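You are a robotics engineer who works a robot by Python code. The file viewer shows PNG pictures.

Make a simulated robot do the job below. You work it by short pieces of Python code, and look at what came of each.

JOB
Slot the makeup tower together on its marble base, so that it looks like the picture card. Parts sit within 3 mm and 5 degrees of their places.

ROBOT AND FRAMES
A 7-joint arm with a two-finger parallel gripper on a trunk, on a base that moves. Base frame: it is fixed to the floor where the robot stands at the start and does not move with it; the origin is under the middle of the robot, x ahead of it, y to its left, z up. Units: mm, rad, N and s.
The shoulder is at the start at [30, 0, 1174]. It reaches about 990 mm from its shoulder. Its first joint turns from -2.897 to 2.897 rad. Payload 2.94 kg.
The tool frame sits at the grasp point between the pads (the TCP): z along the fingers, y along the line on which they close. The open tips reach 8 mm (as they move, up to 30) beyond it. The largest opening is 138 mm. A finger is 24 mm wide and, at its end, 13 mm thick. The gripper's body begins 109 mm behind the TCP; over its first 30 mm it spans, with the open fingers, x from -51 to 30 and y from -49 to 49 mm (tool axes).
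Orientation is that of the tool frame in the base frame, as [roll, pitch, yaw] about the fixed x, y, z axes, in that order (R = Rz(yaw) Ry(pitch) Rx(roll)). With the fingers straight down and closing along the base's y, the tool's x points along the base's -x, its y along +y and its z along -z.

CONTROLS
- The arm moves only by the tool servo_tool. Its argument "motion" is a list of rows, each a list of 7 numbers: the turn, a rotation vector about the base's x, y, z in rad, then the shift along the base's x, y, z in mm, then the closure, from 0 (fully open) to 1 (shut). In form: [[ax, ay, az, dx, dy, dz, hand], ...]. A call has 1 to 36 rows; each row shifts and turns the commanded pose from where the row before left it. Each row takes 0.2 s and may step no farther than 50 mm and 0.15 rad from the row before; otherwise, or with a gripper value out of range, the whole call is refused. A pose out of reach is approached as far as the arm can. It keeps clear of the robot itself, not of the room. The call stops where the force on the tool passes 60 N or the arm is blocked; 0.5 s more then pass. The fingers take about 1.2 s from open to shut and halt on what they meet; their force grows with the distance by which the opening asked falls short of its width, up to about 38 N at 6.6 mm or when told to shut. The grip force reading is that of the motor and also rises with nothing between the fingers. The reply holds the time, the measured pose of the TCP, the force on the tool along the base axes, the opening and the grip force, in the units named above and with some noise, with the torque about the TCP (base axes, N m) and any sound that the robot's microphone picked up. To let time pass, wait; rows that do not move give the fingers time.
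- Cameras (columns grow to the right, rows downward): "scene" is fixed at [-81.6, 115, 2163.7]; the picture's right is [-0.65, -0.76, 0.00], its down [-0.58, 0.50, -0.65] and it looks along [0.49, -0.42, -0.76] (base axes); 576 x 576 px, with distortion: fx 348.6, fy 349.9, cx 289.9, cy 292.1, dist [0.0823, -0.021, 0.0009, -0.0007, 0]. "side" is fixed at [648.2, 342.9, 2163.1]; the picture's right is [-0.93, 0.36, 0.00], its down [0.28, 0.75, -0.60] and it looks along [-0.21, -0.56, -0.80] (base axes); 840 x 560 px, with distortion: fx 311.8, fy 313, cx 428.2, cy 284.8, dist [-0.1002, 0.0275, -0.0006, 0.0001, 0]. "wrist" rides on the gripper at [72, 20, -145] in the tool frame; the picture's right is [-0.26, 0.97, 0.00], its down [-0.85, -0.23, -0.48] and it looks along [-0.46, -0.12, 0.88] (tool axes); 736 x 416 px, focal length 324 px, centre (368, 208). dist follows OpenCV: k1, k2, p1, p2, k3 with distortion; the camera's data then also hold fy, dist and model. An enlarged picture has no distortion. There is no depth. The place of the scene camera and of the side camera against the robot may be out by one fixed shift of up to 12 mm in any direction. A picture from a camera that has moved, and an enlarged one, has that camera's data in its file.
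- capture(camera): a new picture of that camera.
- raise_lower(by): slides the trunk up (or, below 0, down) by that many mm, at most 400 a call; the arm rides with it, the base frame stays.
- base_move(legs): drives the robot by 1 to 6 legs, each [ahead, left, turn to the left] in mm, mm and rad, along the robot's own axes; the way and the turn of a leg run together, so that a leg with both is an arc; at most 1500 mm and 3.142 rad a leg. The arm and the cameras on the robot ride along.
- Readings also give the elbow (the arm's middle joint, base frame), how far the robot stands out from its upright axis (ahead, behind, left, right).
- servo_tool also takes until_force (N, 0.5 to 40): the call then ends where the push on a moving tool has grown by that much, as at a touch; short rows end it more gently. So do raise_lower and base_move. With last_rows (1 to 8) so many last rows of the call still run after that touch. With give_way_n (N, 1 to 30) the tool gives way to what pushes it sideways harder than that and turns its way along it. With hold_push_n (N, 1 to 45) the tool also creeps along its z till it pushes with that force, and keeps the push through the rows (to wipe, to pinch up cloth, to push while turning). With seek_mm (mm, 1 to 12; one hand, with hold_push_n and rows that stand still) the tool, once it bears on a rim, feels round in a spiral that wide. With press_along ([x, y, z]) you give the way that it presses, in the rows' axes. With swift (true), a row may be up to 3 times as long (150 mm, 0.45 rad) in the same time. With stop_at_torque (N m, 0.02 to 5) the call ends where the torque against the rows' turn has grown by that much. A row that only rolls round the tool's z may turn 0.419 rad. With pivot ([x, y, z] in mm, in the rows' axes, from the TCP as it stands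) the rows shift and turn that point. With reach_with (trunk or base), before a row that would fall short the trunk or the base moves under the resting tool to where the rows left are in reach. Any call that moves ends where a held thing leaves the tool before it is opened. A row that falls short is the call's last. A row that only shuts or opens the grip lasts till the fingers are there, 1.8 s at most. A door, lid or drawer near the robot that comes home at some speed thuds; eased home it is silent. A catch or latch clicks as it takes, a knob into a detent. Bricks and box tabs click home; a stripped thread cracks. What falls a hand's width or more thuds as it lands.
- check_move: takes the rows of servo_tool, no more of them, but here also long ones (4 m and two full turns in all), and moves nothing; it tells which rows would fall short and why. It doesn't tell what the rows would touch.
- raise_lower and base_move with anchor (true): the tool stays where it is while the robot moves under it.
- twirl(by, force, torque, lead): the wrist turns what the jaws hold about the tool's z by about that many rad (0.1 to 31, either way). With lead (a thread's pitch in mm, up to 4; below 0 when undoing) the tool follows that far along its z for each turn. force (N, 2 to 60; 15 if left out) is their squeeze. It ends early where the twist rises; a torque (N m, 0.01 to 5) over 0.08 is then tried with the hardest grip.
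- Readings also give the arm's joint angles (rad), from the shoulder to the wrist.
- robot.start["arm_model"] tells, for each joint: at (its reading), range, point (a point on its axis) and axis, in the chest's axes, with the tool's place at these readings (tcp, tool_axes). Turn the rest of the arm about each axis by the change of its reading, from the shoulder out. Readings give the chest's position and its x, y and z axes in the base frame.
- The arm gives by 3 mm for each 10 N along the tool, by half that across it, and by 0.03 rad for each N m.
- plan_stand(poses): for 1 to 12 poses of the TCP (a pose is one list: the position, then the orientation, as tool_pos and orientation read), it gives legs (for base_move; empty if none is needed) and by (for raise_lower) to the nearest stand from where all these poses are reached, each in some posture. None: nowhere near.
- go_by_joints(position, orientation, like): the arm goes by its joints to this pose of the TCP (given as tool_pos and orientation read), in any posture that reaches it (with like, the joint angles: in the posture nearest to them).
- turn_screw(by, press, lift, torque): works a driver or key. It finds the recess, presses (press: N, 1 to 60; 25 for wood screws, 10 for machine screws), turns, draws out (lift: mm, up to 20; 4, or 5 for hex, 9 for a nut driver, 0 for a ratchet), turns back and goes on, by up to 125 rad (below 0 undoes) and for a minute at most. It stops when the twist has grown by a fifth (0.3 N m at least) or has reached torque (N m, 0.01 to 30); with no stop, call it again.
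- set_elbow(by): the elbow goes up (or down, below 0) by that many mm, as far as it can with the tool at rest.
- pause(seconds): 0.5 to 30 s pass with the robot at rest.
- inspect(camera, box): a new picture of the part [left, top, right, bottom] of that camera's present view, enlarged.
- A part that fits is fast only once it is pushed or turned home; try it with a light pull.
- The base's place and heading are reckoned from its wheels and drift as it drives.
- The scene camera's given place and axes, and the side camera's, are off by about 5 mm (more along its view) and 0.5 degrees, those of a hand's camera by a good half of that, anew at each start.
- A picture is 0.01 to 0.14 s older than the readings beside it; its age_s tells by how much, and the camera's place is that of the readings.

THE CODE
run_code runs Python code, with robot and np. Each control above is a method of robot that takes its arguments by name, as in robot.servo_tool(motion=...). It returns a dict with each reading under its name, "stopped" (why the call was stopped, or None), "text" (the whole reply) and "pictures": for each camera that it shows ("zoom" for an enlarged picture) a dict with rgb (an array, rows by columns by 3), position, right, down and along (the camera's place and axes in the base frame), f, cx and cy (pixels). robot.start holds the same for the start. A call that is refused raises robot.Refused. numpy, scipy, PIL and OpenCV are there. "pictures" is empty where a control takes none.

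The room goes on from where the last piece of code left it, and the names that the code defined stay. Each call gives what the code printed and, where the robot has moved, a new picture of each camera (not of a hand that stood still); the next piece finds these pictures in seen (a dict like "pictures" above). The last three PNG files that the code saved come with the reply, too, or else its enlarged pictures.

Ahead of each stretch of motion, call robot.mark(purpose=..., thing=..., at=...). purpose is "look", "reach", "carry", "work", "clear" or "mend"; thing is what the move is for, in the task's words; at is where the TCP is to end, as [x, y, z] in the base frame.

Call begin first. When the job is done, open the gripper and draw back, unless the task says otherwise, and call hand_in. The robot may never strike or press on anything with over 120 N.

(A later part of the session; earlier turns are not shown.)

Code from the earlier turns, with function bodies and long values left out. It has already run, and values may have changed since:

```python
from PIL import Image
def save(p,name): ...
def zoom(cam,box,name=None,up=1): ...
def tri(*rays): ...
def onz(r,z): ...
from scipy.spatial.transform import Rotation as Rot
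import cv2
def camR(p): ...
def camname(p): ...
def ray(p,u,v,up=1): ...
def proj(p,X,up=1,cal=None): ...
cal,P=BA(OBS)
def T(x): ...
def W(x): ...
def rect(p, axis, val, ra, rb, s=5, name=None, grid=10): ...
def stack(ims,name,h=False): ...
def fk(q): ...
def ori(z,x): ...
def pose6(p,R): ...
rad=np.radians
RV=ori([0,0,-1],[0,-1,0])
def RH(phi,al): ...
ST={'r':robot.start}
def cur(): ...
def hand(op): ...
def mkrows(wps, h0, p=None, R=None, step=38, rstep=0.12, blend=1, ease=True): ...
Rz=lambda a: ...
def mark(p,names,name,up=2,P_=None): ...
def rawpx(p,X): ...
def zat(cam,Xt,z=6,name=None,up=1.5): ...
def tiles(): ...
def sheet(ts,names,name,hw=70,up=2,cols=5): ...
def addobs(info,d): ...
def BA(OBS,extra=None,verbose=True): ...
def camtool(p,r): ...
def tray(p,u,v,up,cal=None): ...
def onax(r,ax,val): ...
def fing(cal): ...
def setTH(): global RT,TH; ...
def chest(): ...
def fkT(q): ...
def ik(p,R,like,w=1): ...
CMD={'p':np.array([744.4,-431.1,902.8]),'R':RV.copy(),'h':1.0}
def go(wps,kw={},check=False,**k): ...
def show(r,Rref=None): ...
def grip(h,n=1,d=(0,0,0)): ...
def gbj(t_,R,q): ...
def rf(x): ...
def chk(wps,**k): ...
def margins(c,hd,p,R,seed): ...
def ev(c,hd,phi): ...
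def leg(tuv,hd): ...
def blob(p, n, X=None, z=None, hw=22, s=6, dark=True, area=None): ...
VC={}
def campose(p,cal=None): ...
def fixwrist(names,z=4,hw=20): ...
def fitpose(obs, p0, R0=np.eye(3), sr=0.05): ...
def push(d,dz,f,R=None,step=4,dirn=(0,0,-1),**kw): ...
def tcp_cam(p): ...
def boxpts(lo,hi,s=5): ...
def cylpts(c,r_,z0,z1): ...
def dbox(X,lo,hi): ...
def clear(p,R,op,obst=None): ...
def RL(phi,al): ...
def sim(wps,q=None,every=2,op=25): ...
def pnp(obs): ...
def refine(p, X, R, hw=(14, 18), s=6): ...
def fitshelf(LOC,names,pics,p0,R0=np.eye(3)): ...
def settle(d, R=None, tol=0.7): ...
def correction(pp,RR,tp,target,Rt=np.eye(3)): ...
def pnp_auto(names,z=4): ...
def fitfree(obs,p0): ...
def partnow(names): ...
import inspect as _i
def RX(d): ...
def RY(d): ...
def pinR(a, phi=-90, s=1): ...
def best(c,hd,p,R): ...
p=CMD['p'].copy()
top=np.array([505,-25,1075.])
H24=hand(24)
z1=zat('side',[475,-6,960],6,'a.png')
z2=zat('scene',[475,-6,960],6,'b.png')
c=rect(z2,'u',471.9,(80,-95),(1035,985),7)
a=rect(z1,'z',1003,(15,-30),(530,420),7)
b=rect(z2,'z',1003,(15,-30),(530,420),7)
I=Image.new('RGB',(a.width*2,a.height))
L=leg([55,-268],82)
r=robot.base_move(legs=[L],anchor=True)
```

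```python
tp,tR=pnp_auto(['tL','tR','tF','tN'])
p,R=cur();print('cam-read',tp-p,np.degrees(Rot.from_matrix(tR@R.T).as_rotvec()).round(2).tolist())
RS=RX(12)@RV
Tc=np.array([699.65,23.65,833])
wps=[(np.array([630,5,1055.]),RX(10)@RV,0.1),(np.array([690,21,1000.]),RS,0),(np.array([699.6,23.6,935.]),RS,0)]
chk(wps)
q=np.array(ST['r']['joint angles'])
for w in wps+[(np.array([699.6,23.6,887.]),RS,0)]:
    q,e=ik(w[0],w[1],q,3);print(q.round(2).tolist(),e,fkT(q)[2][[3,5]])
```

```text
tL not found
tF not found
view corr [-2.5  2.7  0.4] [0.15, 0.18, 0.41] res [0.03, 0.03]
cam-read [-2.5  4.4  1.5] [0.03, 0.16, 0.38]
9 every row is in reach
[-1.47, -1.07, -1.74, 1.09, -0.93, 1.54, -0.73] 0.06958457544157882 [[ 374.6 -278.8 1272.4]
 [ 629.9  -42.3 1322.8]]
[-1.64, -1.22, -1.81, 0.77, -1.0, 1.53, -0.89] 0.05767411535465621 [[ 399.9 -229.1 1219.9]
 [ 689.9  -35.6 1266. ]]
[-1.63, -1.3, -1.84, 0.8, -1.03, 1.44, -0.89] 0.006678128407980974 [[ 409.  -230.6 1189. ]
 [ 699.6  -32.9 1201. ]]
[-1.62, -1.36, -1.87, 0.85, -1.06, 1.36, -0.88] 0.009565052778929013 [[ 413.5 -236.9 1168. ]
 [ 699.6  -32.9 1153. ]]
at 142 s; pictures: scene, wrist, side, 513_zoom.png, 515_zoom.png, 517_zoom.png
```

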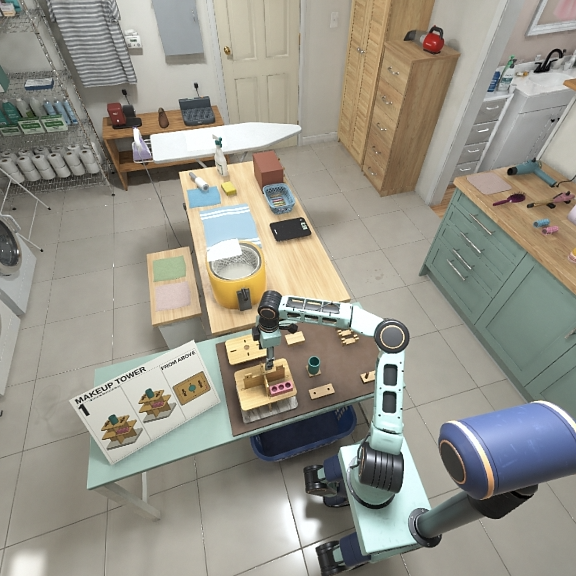

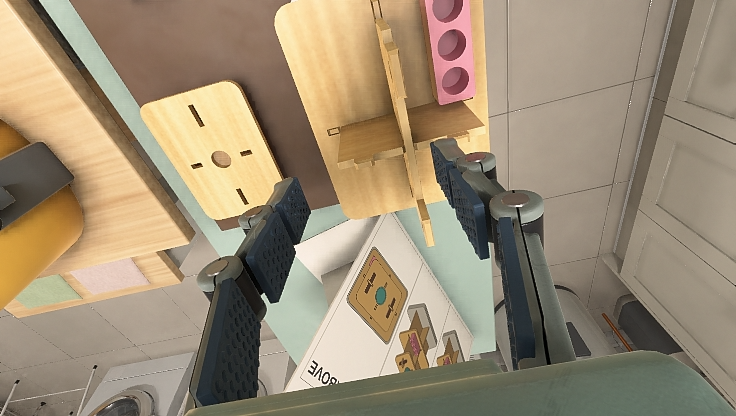

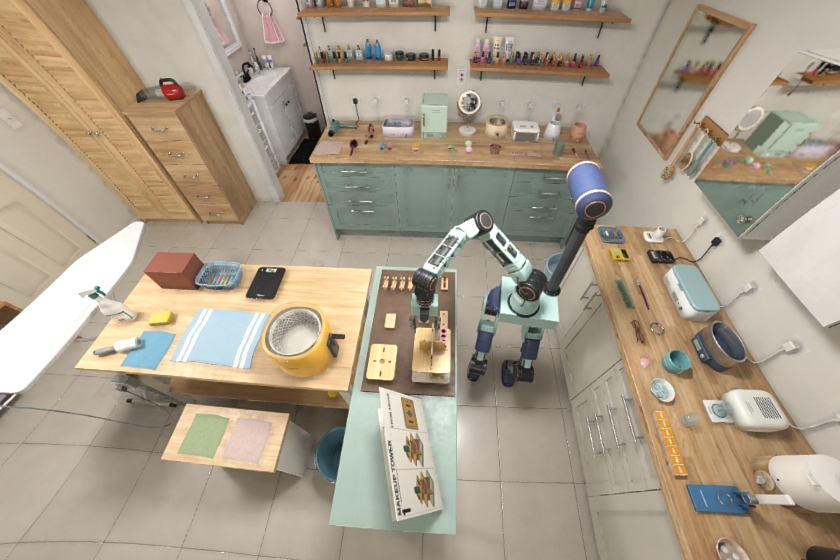

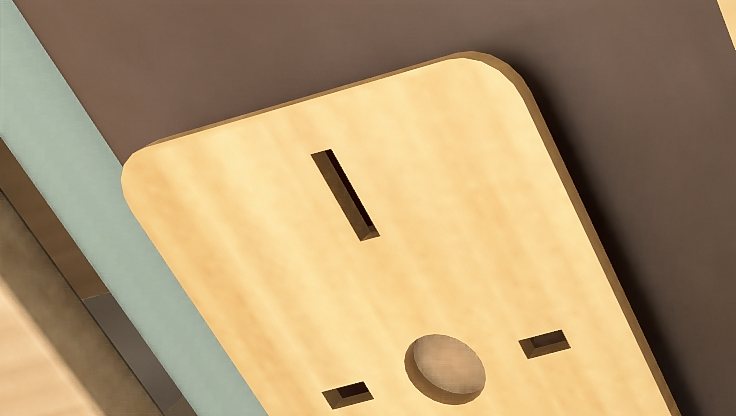

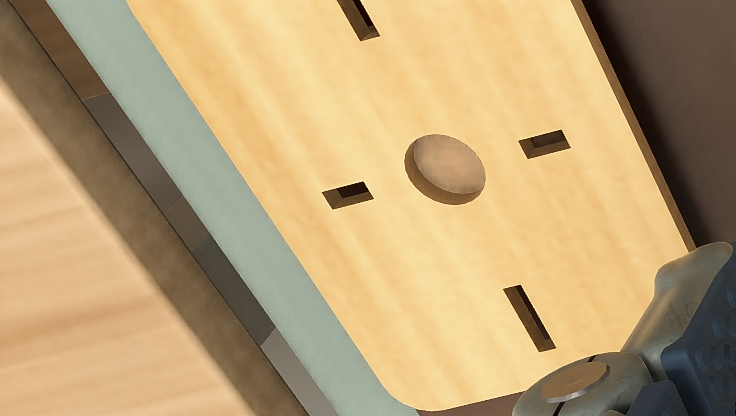

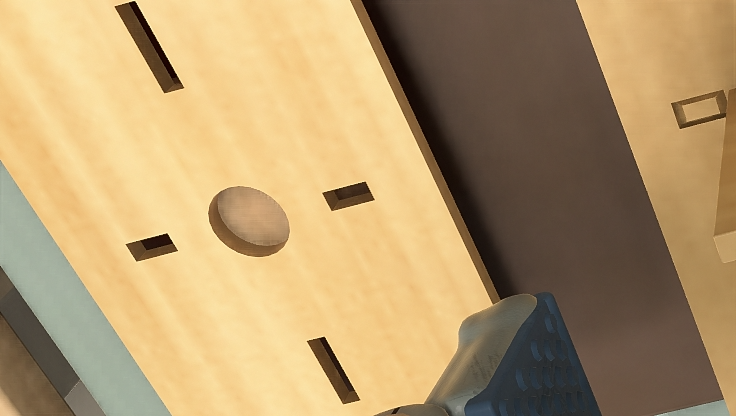

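```python
def pnp_auto(names,z=4,c0=None):
    pics={n:zat('wrist',T(P[n]),z) for n in names};key=tuple(pics[names[0]]['position'])
    for p in pics.values(): p['position']=pics[names[0]]['position'] if np.linalg.norm(np.array(p['position'])-key)<.01 else p['position']
    R=camR(pics[names[0]]);VC[key]=np.concatenate([R.T@W(OFF),R.T@[0,0,rad(YAW)]])
    for it in range(2):
        obs=[]
        for n in names:
            uv=refine(pics[n],T(P[n]),np.eye(3),hw=(15,21))
            if uv:obs.append((n,pics[n],uv[0],uv[1],1))
            elif it:print(n,'not found')
        pnp(obs)
    tp,tR=tcp_cam(obs[0][1]);p,R=cur()
    print('cam-read',tp-p,np.degrees(Rot.from_matrix(tR@R.T).as_rotvec()).round(2).tolist());return tp,tR
OFF=np.array([-2.5,4,0.]);YAW=.4
tp,tR=pnp_auto(['tL','tR','tF','tN'])
OFF=tp-cur()[0];OFF[2]=0
print([k for k in P])
assert np.linalg.norm(OFF)<9
RS=Rz(-.4)@RX(12)@RV
hv=np.array([699.6,23.6-9,932.])-OFF
r=go([(np.array([630,2,1055.]),RX(10)@RV,0.1),(np.array([692,9,1000.]),RS,0),(hv,RS,0)],check=True)
r=robot.raise_lower(by=-60);show(r,RS);CMD['p'],CMD['R']=cur()
tp,tR=pnp_auto(['tL','tR','tF','tN'],3)
print(tp)
z1=zat('side',[700,20,860],6,'a.png');z2=zat('scene',[700,20,860],6,'b.png')
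```

```text
view corr [-4.6  2.8 -0.5] [0.19, -0.11, 0.3] res [0.12, 0.03, 0.16, 0.11]
view corr [-4.2  2.6 -0.7] [0.24, -0.06, 0.29] res [0.06, 0.02, 0.1, 0.09]
cam-read [-3.4  4.5  0.6] [0.12, -0.07, 0.26]
['AL', 'AR', 'BL', 'BR', 'CL', 'CR', 'DL', 'DR', 'bF', 'bL', 'bN', 'bR', 'cup', 'h1', 'h2', 'h3', 'mF', 'mF2', 'mL', 'mL2', 'mN', 'mN2', 'mR', 'mR2', 'mh1', 'mh2', 'p1', 'p1b', 'p2', 'p2b', 'tC', 'tF', 'tL', 'tN', 'tR']
t=144.1 stop=None p=[701.   11.7 933.9] F=[-0.4 -0.4  0.2] M=[0.02, -0.04, -0.02] open=138.0 ff=0.0 q=[-1.604, -1.292, -1.855, 0.833, -1.016, 1.426, -0.894] dR(deg)=[-0.2, -0.03, 0.02]
   meas-cmd [-2.   1.6  1.9]
t=145.4 stop=None p=[701.2  11.  876.1] F=[0.1 0.4 0.7] M=[0.0, 0.0, 0.0] open=138.0 ff=0.1 q=[-1.602, -1.292, -1.852, 0.834, -1.019, 1.428, -0.892] dR(deg)=[-0.2, -0.09, 0.0]
view corr [-3.4  4.5  1.4] [0.15, 0.09, 0.22] res [0.02, 0.03]
tL not found
tN not found
view corr [-3.4  4.4  1.5] [0.15, 0.09, 0.24] res [0.02, 0.03]
cam-read [-3.   4.8  1.8] [0.15, 0.06, 0.28]
[698.1  15.8 877.9]
at 145 s; pictures: scene, wrist, side, a.png, b.png
```

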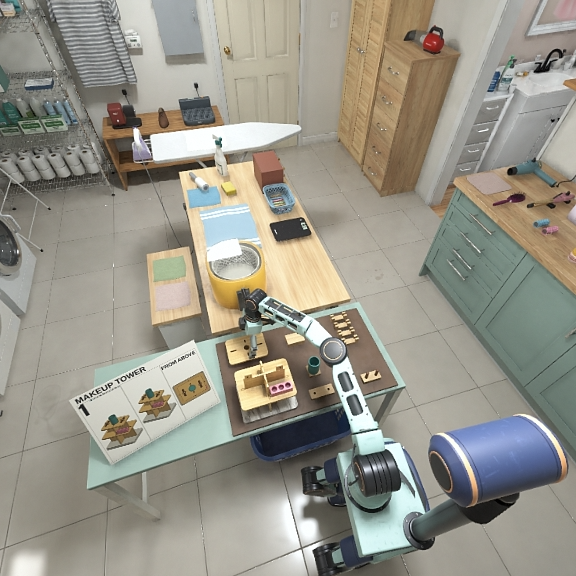

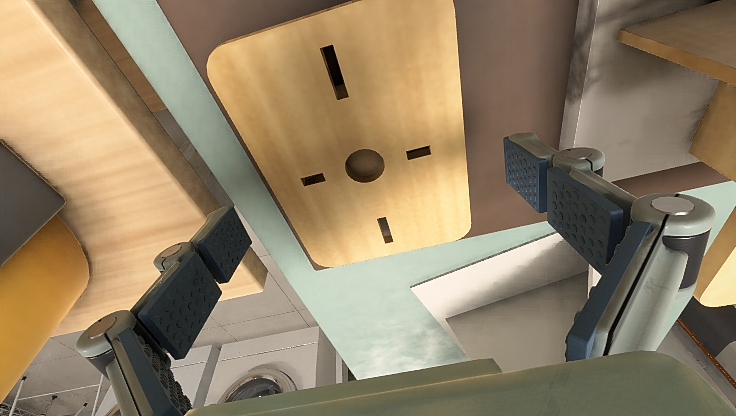

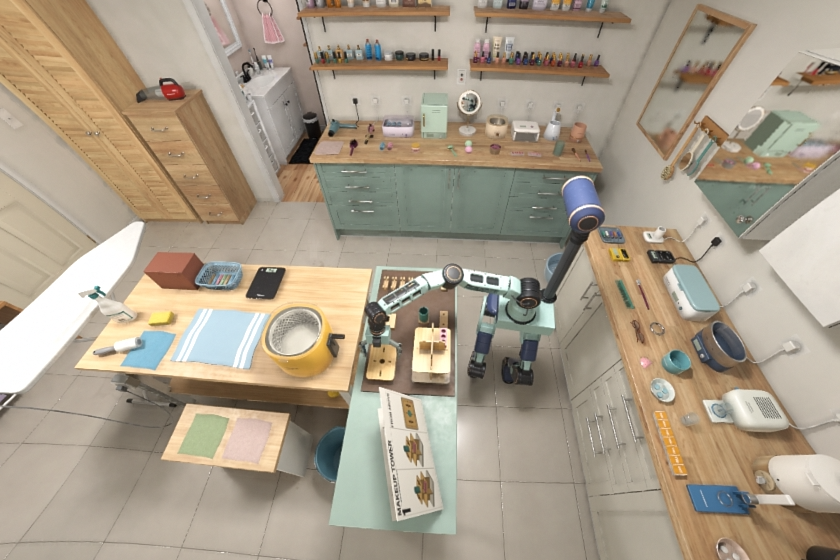

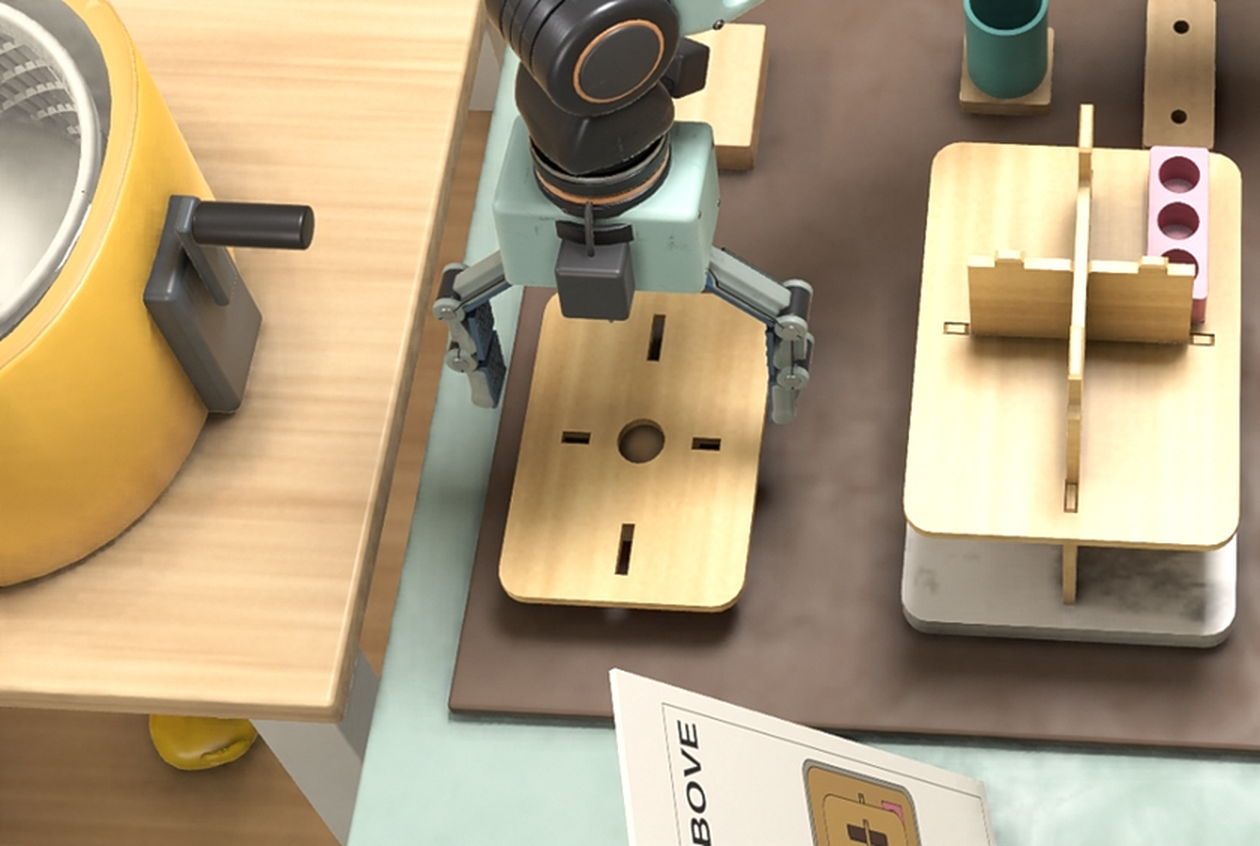

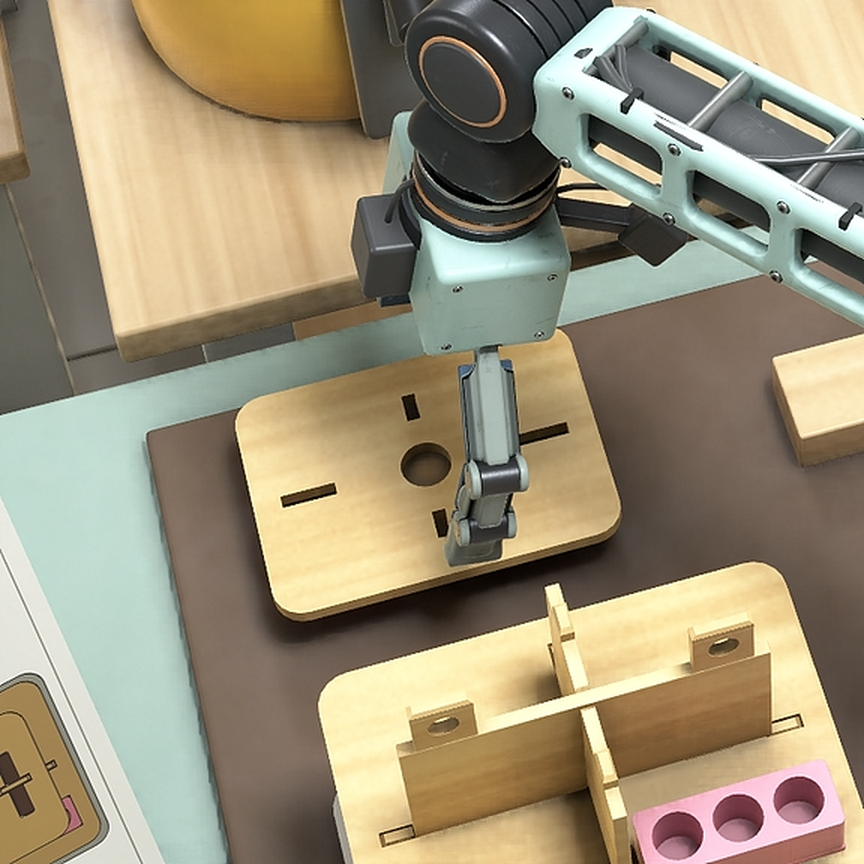

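```python
refine0=refine
def refine(p,X,R,hw=(14,18),s=6):
    a=np.arange(-hw[0],hw[0],1/s);b=np.arange(-hw[1],hw[1],1/s);A,B=np.meshgrid(a,b,indexing='ij')
    Q=X+A[...,None]*R[:,0]+B[...,None]*R[:,1];uv=proj(p,W(Q)).astype(np.float32)
    I=cv2.remap(np.asarray(p['rgb']).astype(np.uint8),uv[...,0],uv[...,1],cv2.INTER_LINEAR)[...,:2].astype(np.float32).mean(2)
    bg=cv2.morphologyEx(cv2.GaussianBlur(I,(0,0),2),cv2.MORPH_CLOSE,np.ones((11*s,11*s),np.uint8));D=1-I/np.maximum(bg,1)
    m=(D>np.maximum(.2,.5*cv2.dilate(D,np.ones((7,7))))).astype(np.uint8);m=cv2.morphologyEx(m,cv2.MORPH_CLOSE,np.ones((9,9),np.uint8))
    k,lab,st,ce=cv2.connectedComponentsWithStats(m);bst=None
    for i in range(1,k):
        x,y,w,h,ar=st[i]
        if x==0 or y==0 or x+w>=m.shape[1] or y+h>=m.shape[0] or ar<30*s*s:continue
        hull=cv2.convexHull(np.argwhere(lab==i)[:,::-1].astype(np.int32));M=cv2.moments(hull)
        c=X+(M['m01']/M['m00']/s-hw[0])*R[:,0]+(M['m10']/M['m00']/s-hw[1])*R[:,1];d=np.linalg.norm(c-X)
        lo,hi=sorted([h/s,w/s])
        if not(5.8<lo<8.3 and (abs(hi-14.9)<1.3 or abs(hi-26.9)<1.5)):continue
        if bst is None or d<bst[1]:bst=(c,d,h/s,w/s)
    return None if bst is None or bst[1]>7 else tuple(proj(p,W(bst[0])))
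tp,tR=pnp_auto(['tL','tR','tF','tN'],3);print(tp,np.degrees(Rot.from_matrix(tR@(RX(12)@RV).T).as_rotvec()))
w=robot.capture(camera='wrist')['pictures']['wrist']
for u,v,y in [(504,137,69),(505,176,69),(548,163,69),(541,212,69),(234,206,-69),(251,243,-69),(195,247,-69),(224,283,-69)]: print(onax(tray(w,u,v,1),1,y))
rect(w,'z',833,(120,-80),(780,620),5,'a.png')
```

```text
view corr [-4.1  5.   1.3] [-0.02, -0.14, 0.23] res [0.06, 0.0, 0.09, 0.04]
view corr [-4.2  5.1  1.3] [-0.05, -0.17, 0.21] res [0.08, 0.01, 0.1, 0.08]
cam-read [-3.2  5.1  1.3] [-0.05, -0.2, 0.26]
[697.9  16.1 877.4] [-0.2 -0.3 -0.1]
[14.5 69.   2.1]
[-6.6 69.   4.4]
[ 17.4  69.  -39. ]
[ -6.   69.  -33.3]
[ 12.8 -69.    5.2]
[ -9.8 -69.    2.9]
[ 15.7 -69.  -35.6]
[ -7.1 -69.  -32.3]
at 145 s; pictures: a.png
```

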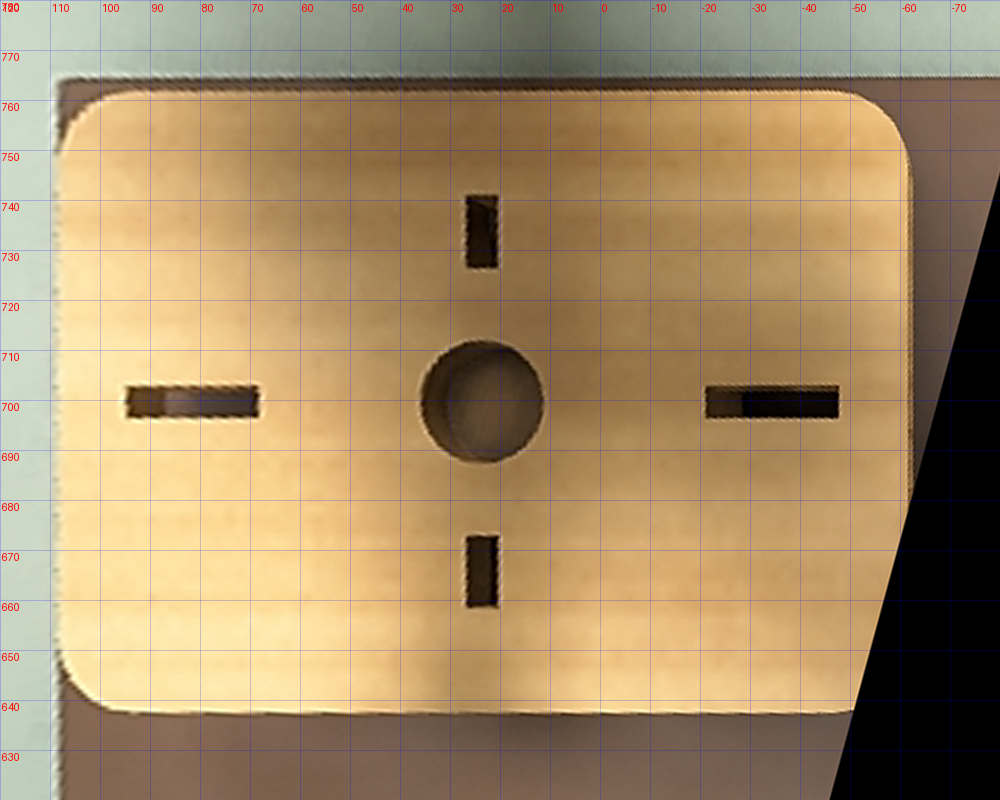

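```python
OFF=tp-cur()[0];YAW=.26
d=np.array([699.8,24.2,826])-tp
r=go([(CMD['p']+d,CMD['R'],0,16)],check=True)
tp,tR=pnp_auto(['tL','tR','tF','tN'],2.5);print(tp)
assert np.linalg.norm(T(r['ft_force']))<3 and abs(tp[0]-699.8)<2.5 and abs(tp[2]-826)<4
r=grip(hand(112),1)
z1=zat('side',[700,20,860],6,'a.png');z2=zat('scene',[700,20,860],6,'b.png')
```

```text
t=146.8 stop=None p=[704.2  20.4 824.3] F=[-0.1 -0.1 -0.3] M=[-0.02, -0.03, 0.01] open=138.0 ff=0.0 q=[-1.623, -1.347, -1.915, 0.84, -1.014, 1.342, -0.895] dR(deg)=[0.0, 0.0, 0.0]
   meas-cmd [ 1.2  1.2 -0.4]
view corr [-3.2  5.   0.3] [-0.0, -0.23, 0.22] res [0.04, 0.02, 0.06, 0.07]
view corr [-3.3  5.   0.3] [-0.01, -0.27, 0.17] res [0.05, 0.02, 0.08, 0.08]
cam-read [-3.5  4.2  0.7] [-0.03, -0.21, 0.22]
[700.7  24.6 825. ]
t=147.7 stop=None p=[704.   20.4 824.5] F=[ 0.2 -0.7  0.2] M=[-0.01, 0.05, -0.02] open=123.5 ff=37.6 q=[-1.623, -1.347, -1.915, 0.838, -1.014, 1.344, -0.895] dR(deg)=[0.0, 0.0, 0.0]
   mean force : [0.13, 0.41, -0.05]
at 148 s; pictures: scene, wrist, side, a.png, b.png
```

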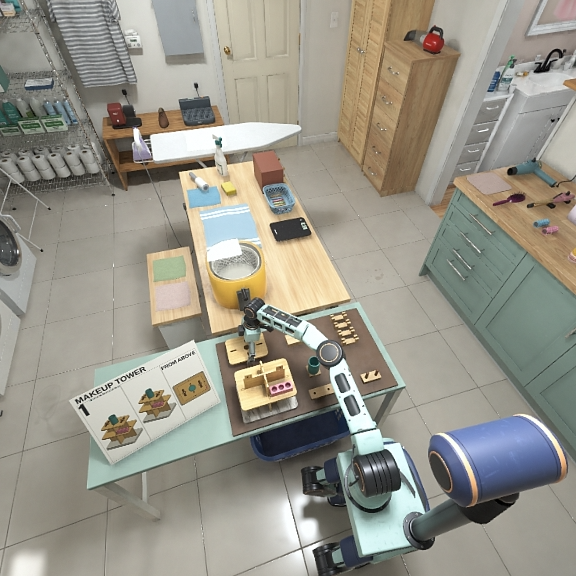

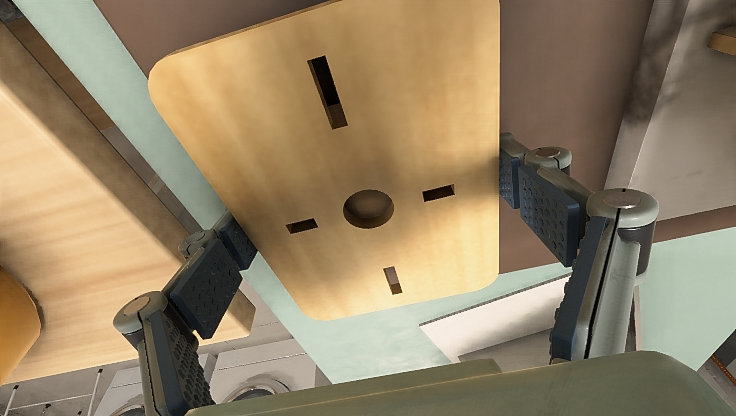

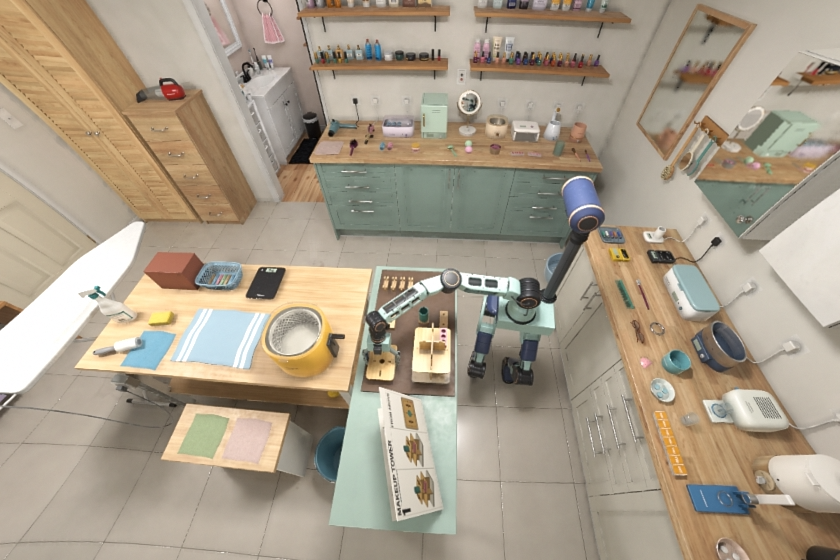

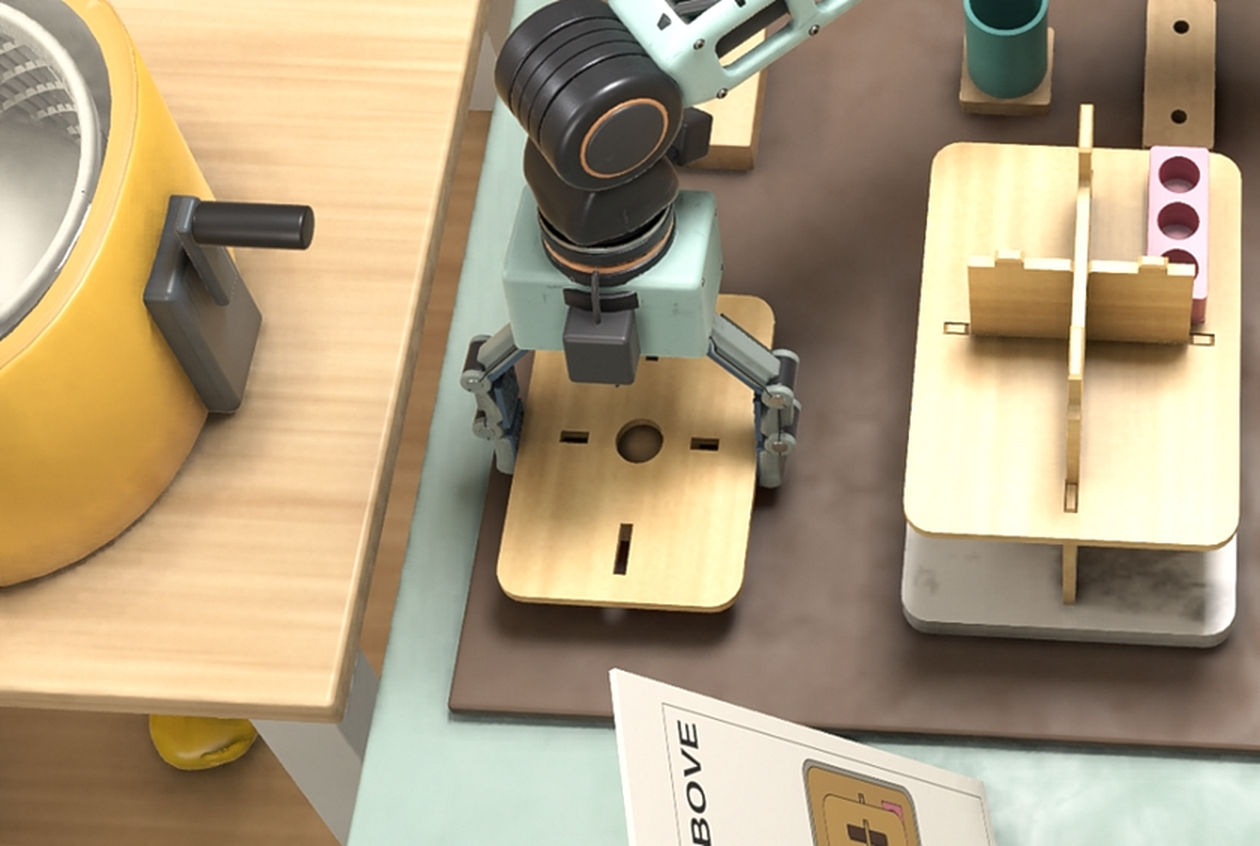

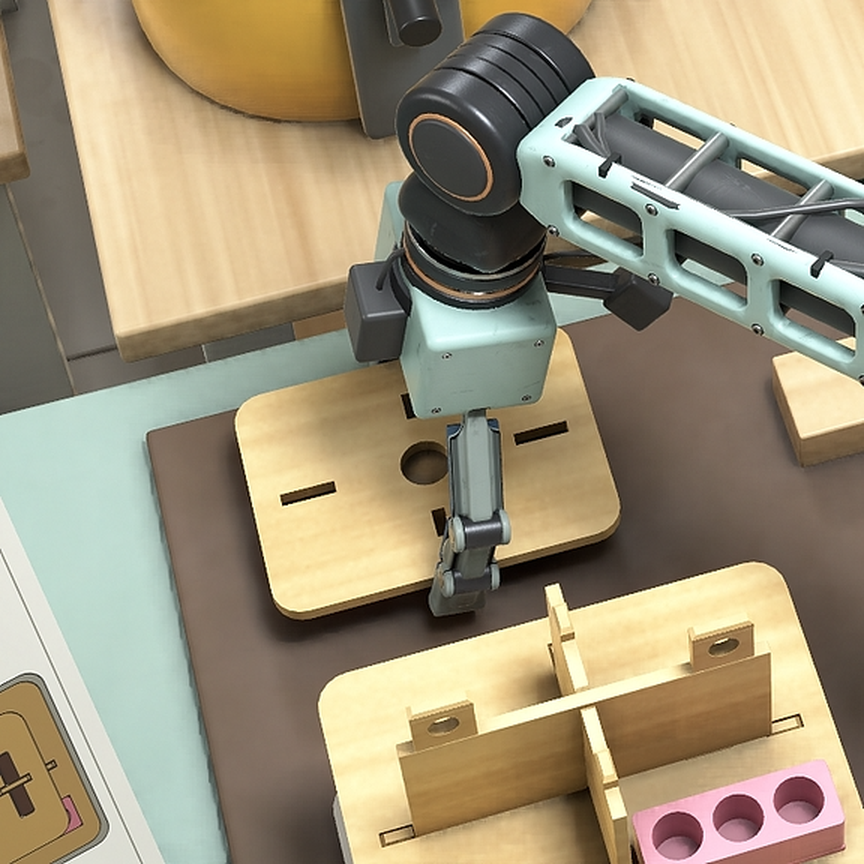

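```python
LT={'tL':np.array([0,57.95,0]),'tR':np.array([0,-57.95,0]),'tF':np.array([34.1,0,0]),'tN':np.array([-34.1,0,0])}
pp,RR=fitshelf(LT,list(LT),[z1,z2],Tc+[.6,0,0])
p,R=cur();relp=pp-(p+OFF);print(relp)
tgt=np.array([474.65,-6.6,1040.]);Rt=Rz(.3)
yw=Rot.from_matrix(RR).as_rotvec()[2]
Rn=Rz(.3-np.degrees(yw))@CMD['R']
end=p+(tgt-pp)+np.cross([0,0,-rad(YAW)],tgt-pp)
robot.mark(purpose="carry",thing="top shelf",at=[float(a) for a in W(end-[0,0,36.7])])
h=CMD['h'];c=CMD['p']
wps=[(c+[0,0,30],CMD['R'],h,18),(c+[-12,-5,120],Rn,h),(c+[-50,-15,195],Rn,h),(end+[110,4,16],Rn,h),(end+[20,0,12],Rn,h),(end,Rn,h,15)]
r=go(wps,check=True)
z1=zat('side',[475,-6,1020],6,'a.png');z2=zat('scene',[475,-6,1020],6,'b.png')
pp,RR=fitshelf(LT,list(LT),[z1,z2],tgt)
```

```text
pos [700.52, 23.65, 833.55] rot deg [0.11, -0.05, -0.15] res [0.3, 0.6, 0.7, 0.9, 0.6]
pos [700.5, 23.64, 833.56] rot deg [-0.03, 0.02, -0.21] res [0.3, 0.5, 0.7, 0.8, 0.6]
[-0.3 -1.9  7.8]
t=151.0 stop=None p=[ 478.    -7.6 1031.6] F=[-0.   0.8 -0.6] M=[0.05, 0.01, 0.05] open=123.5 ff=37.7 q=[-1.084, -0.819, -1.51, 1.698, -0.714, 1.346, -0.504] dR(deg)=[0.06, 0.29, 0.01]
   meas-cmd [-0.1  1.2  0.7]
pos [474.99, -5.42, 1040.24] rot deg [0.52, -0.3, 0.07] res [0.9, 0.0, 0.8]
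pos [474.97, -5.48, 1040.17] rot deg [0.47, -0.28, 0.02] res [1.0, 0.0, 0.9]
at 151 s; pictures: scene, wrist, side, a.png, b.png
```

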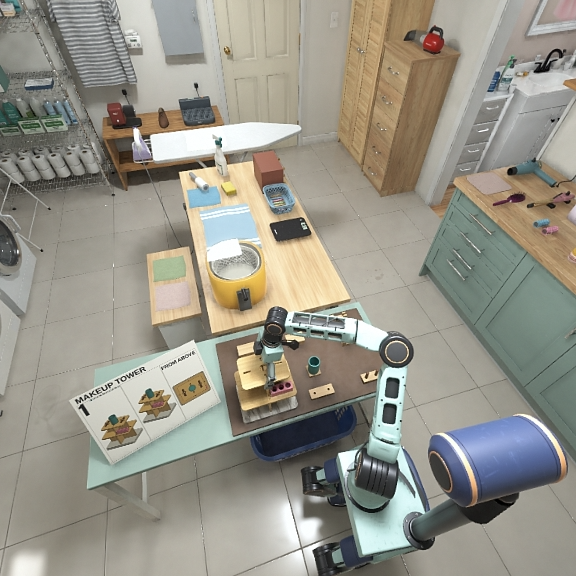

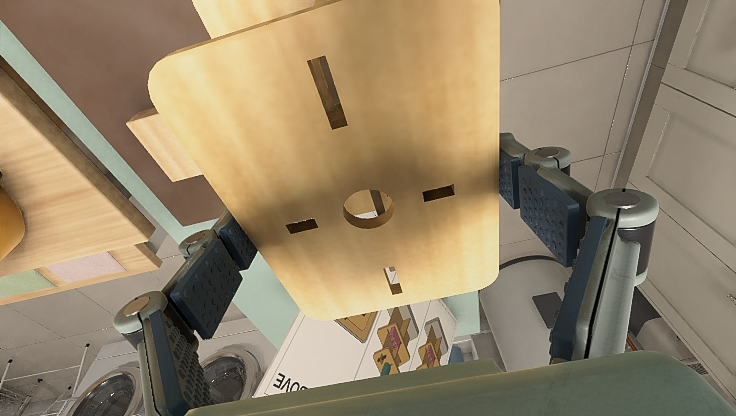

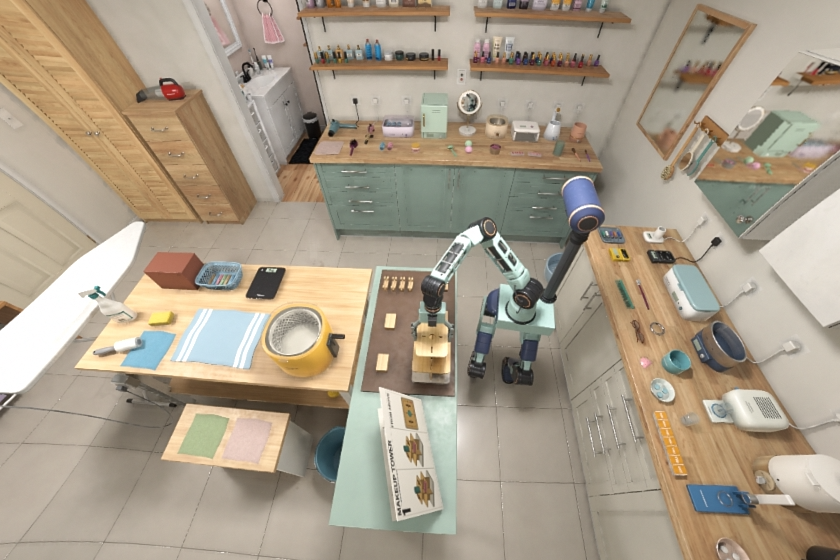

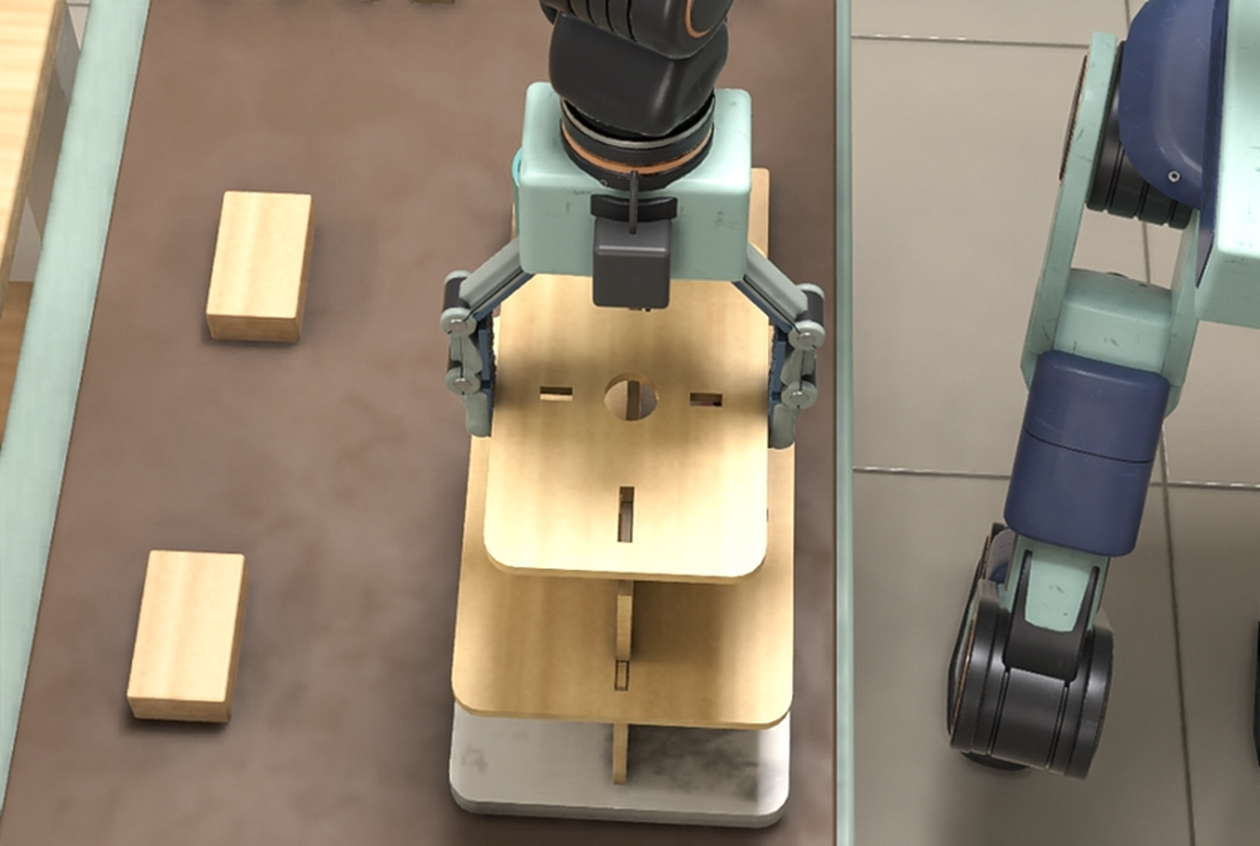

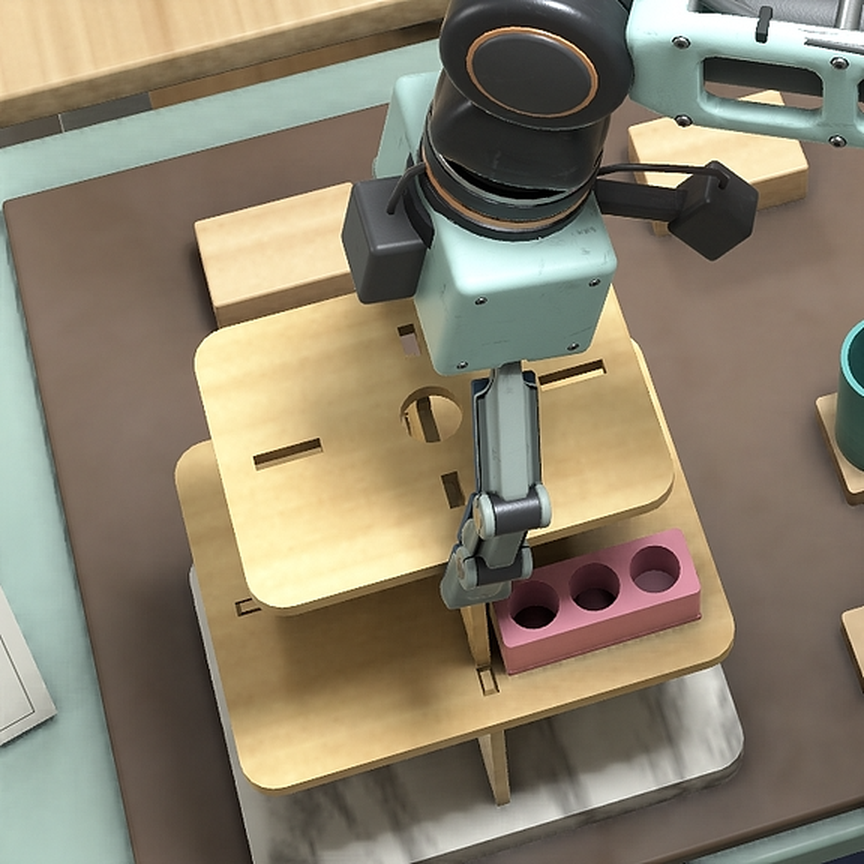

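```python
stack([rect(z1,'z',1040.2,(85,-95),(520,430),6),rect(z2,'z',1040.2,(85,-95),(520,430),6)],'a.png')
w1=zoom('wrist',[240,44,416,143],'b.png',1.6)
z3=zat('side',[475,51,1035],12,'c.png',1)
```

```text
4.18 times; it has an f, cx and cy of its own (416, 736, 3)
at 151 s; pictures: a.png, b.png, c.png
```

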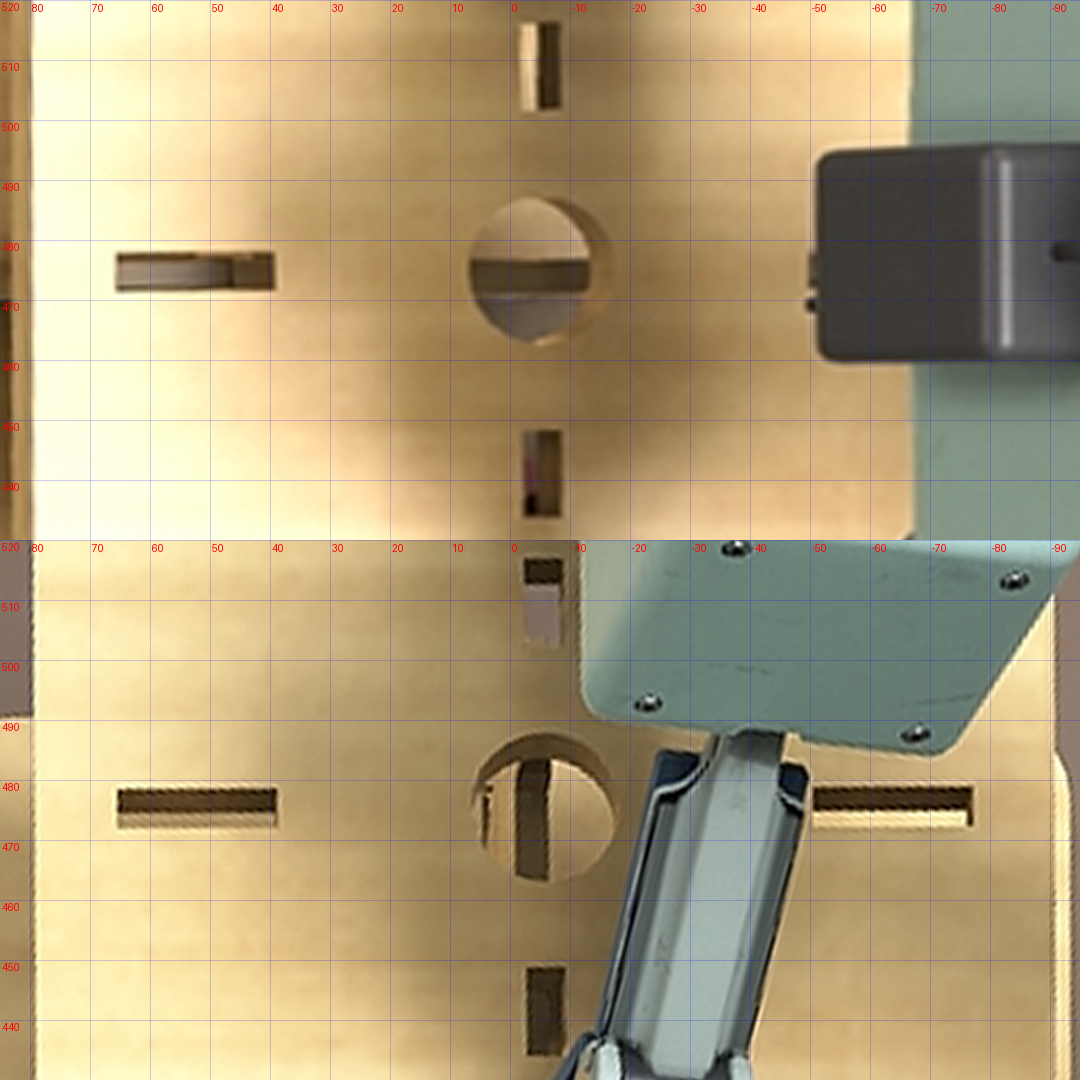

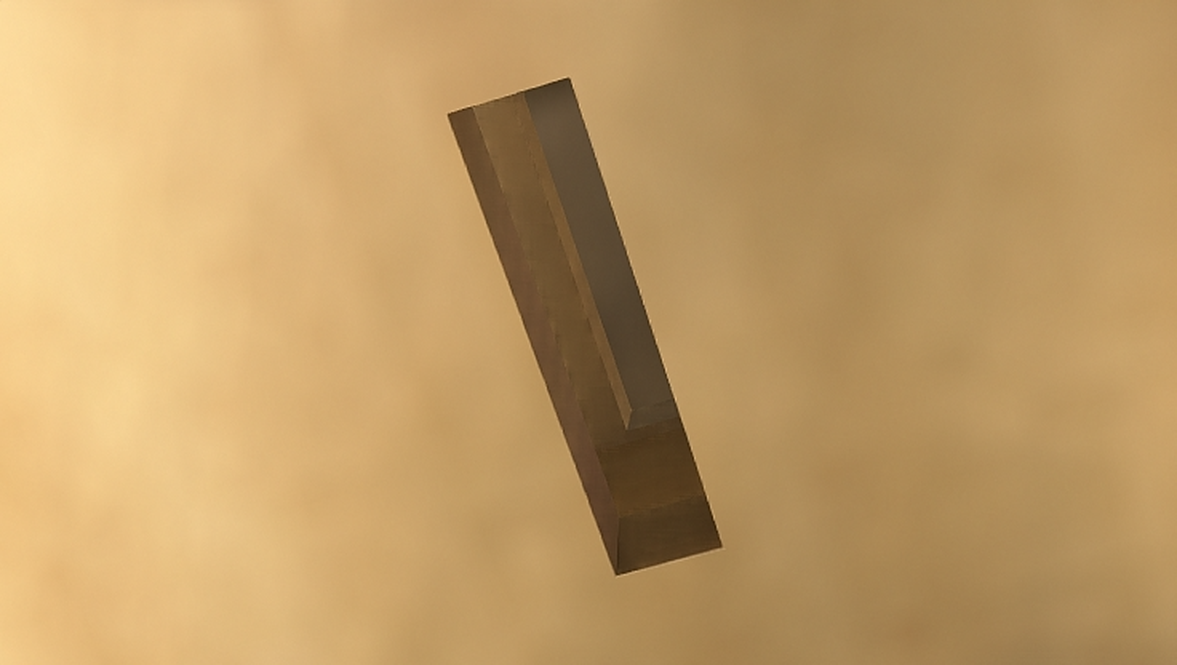

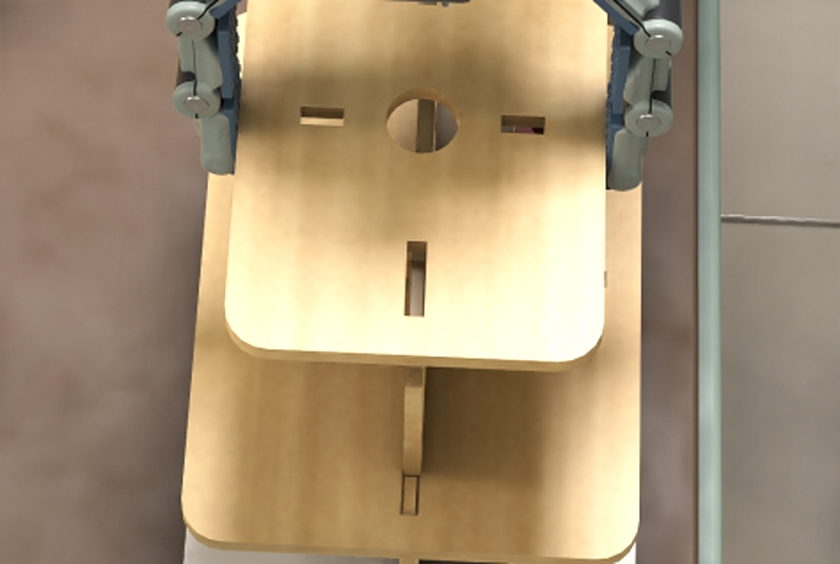

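```python
p_h=cur()[0]
r=push(np.array([-.25,-1.2,0]),22,5,Rz(.1)@CMD['R'],step=4)
z1=zat('side',[475,-6,1010],6,'a.png');z2=zat('scene',[475,-6,1010],6,'b.png')
```

```text
t=152.8 stop=None p=[ 477.8   -8.9 1008.2] F=[ 0.3  0.1 -0.9] M=[-0.02, 0.04, -0.02] open=123.5 ff=38.1 q=[-1.084, -0.838, -1.541, 1.742, -0.74, 1.295, -0.496] dR(deg)=[0.06, 0.29, -0.09]
  moved [ -0.2  -1.3 -23.4]
at 153 s; pictures: scene, wrist, side, a.png, b.png
```

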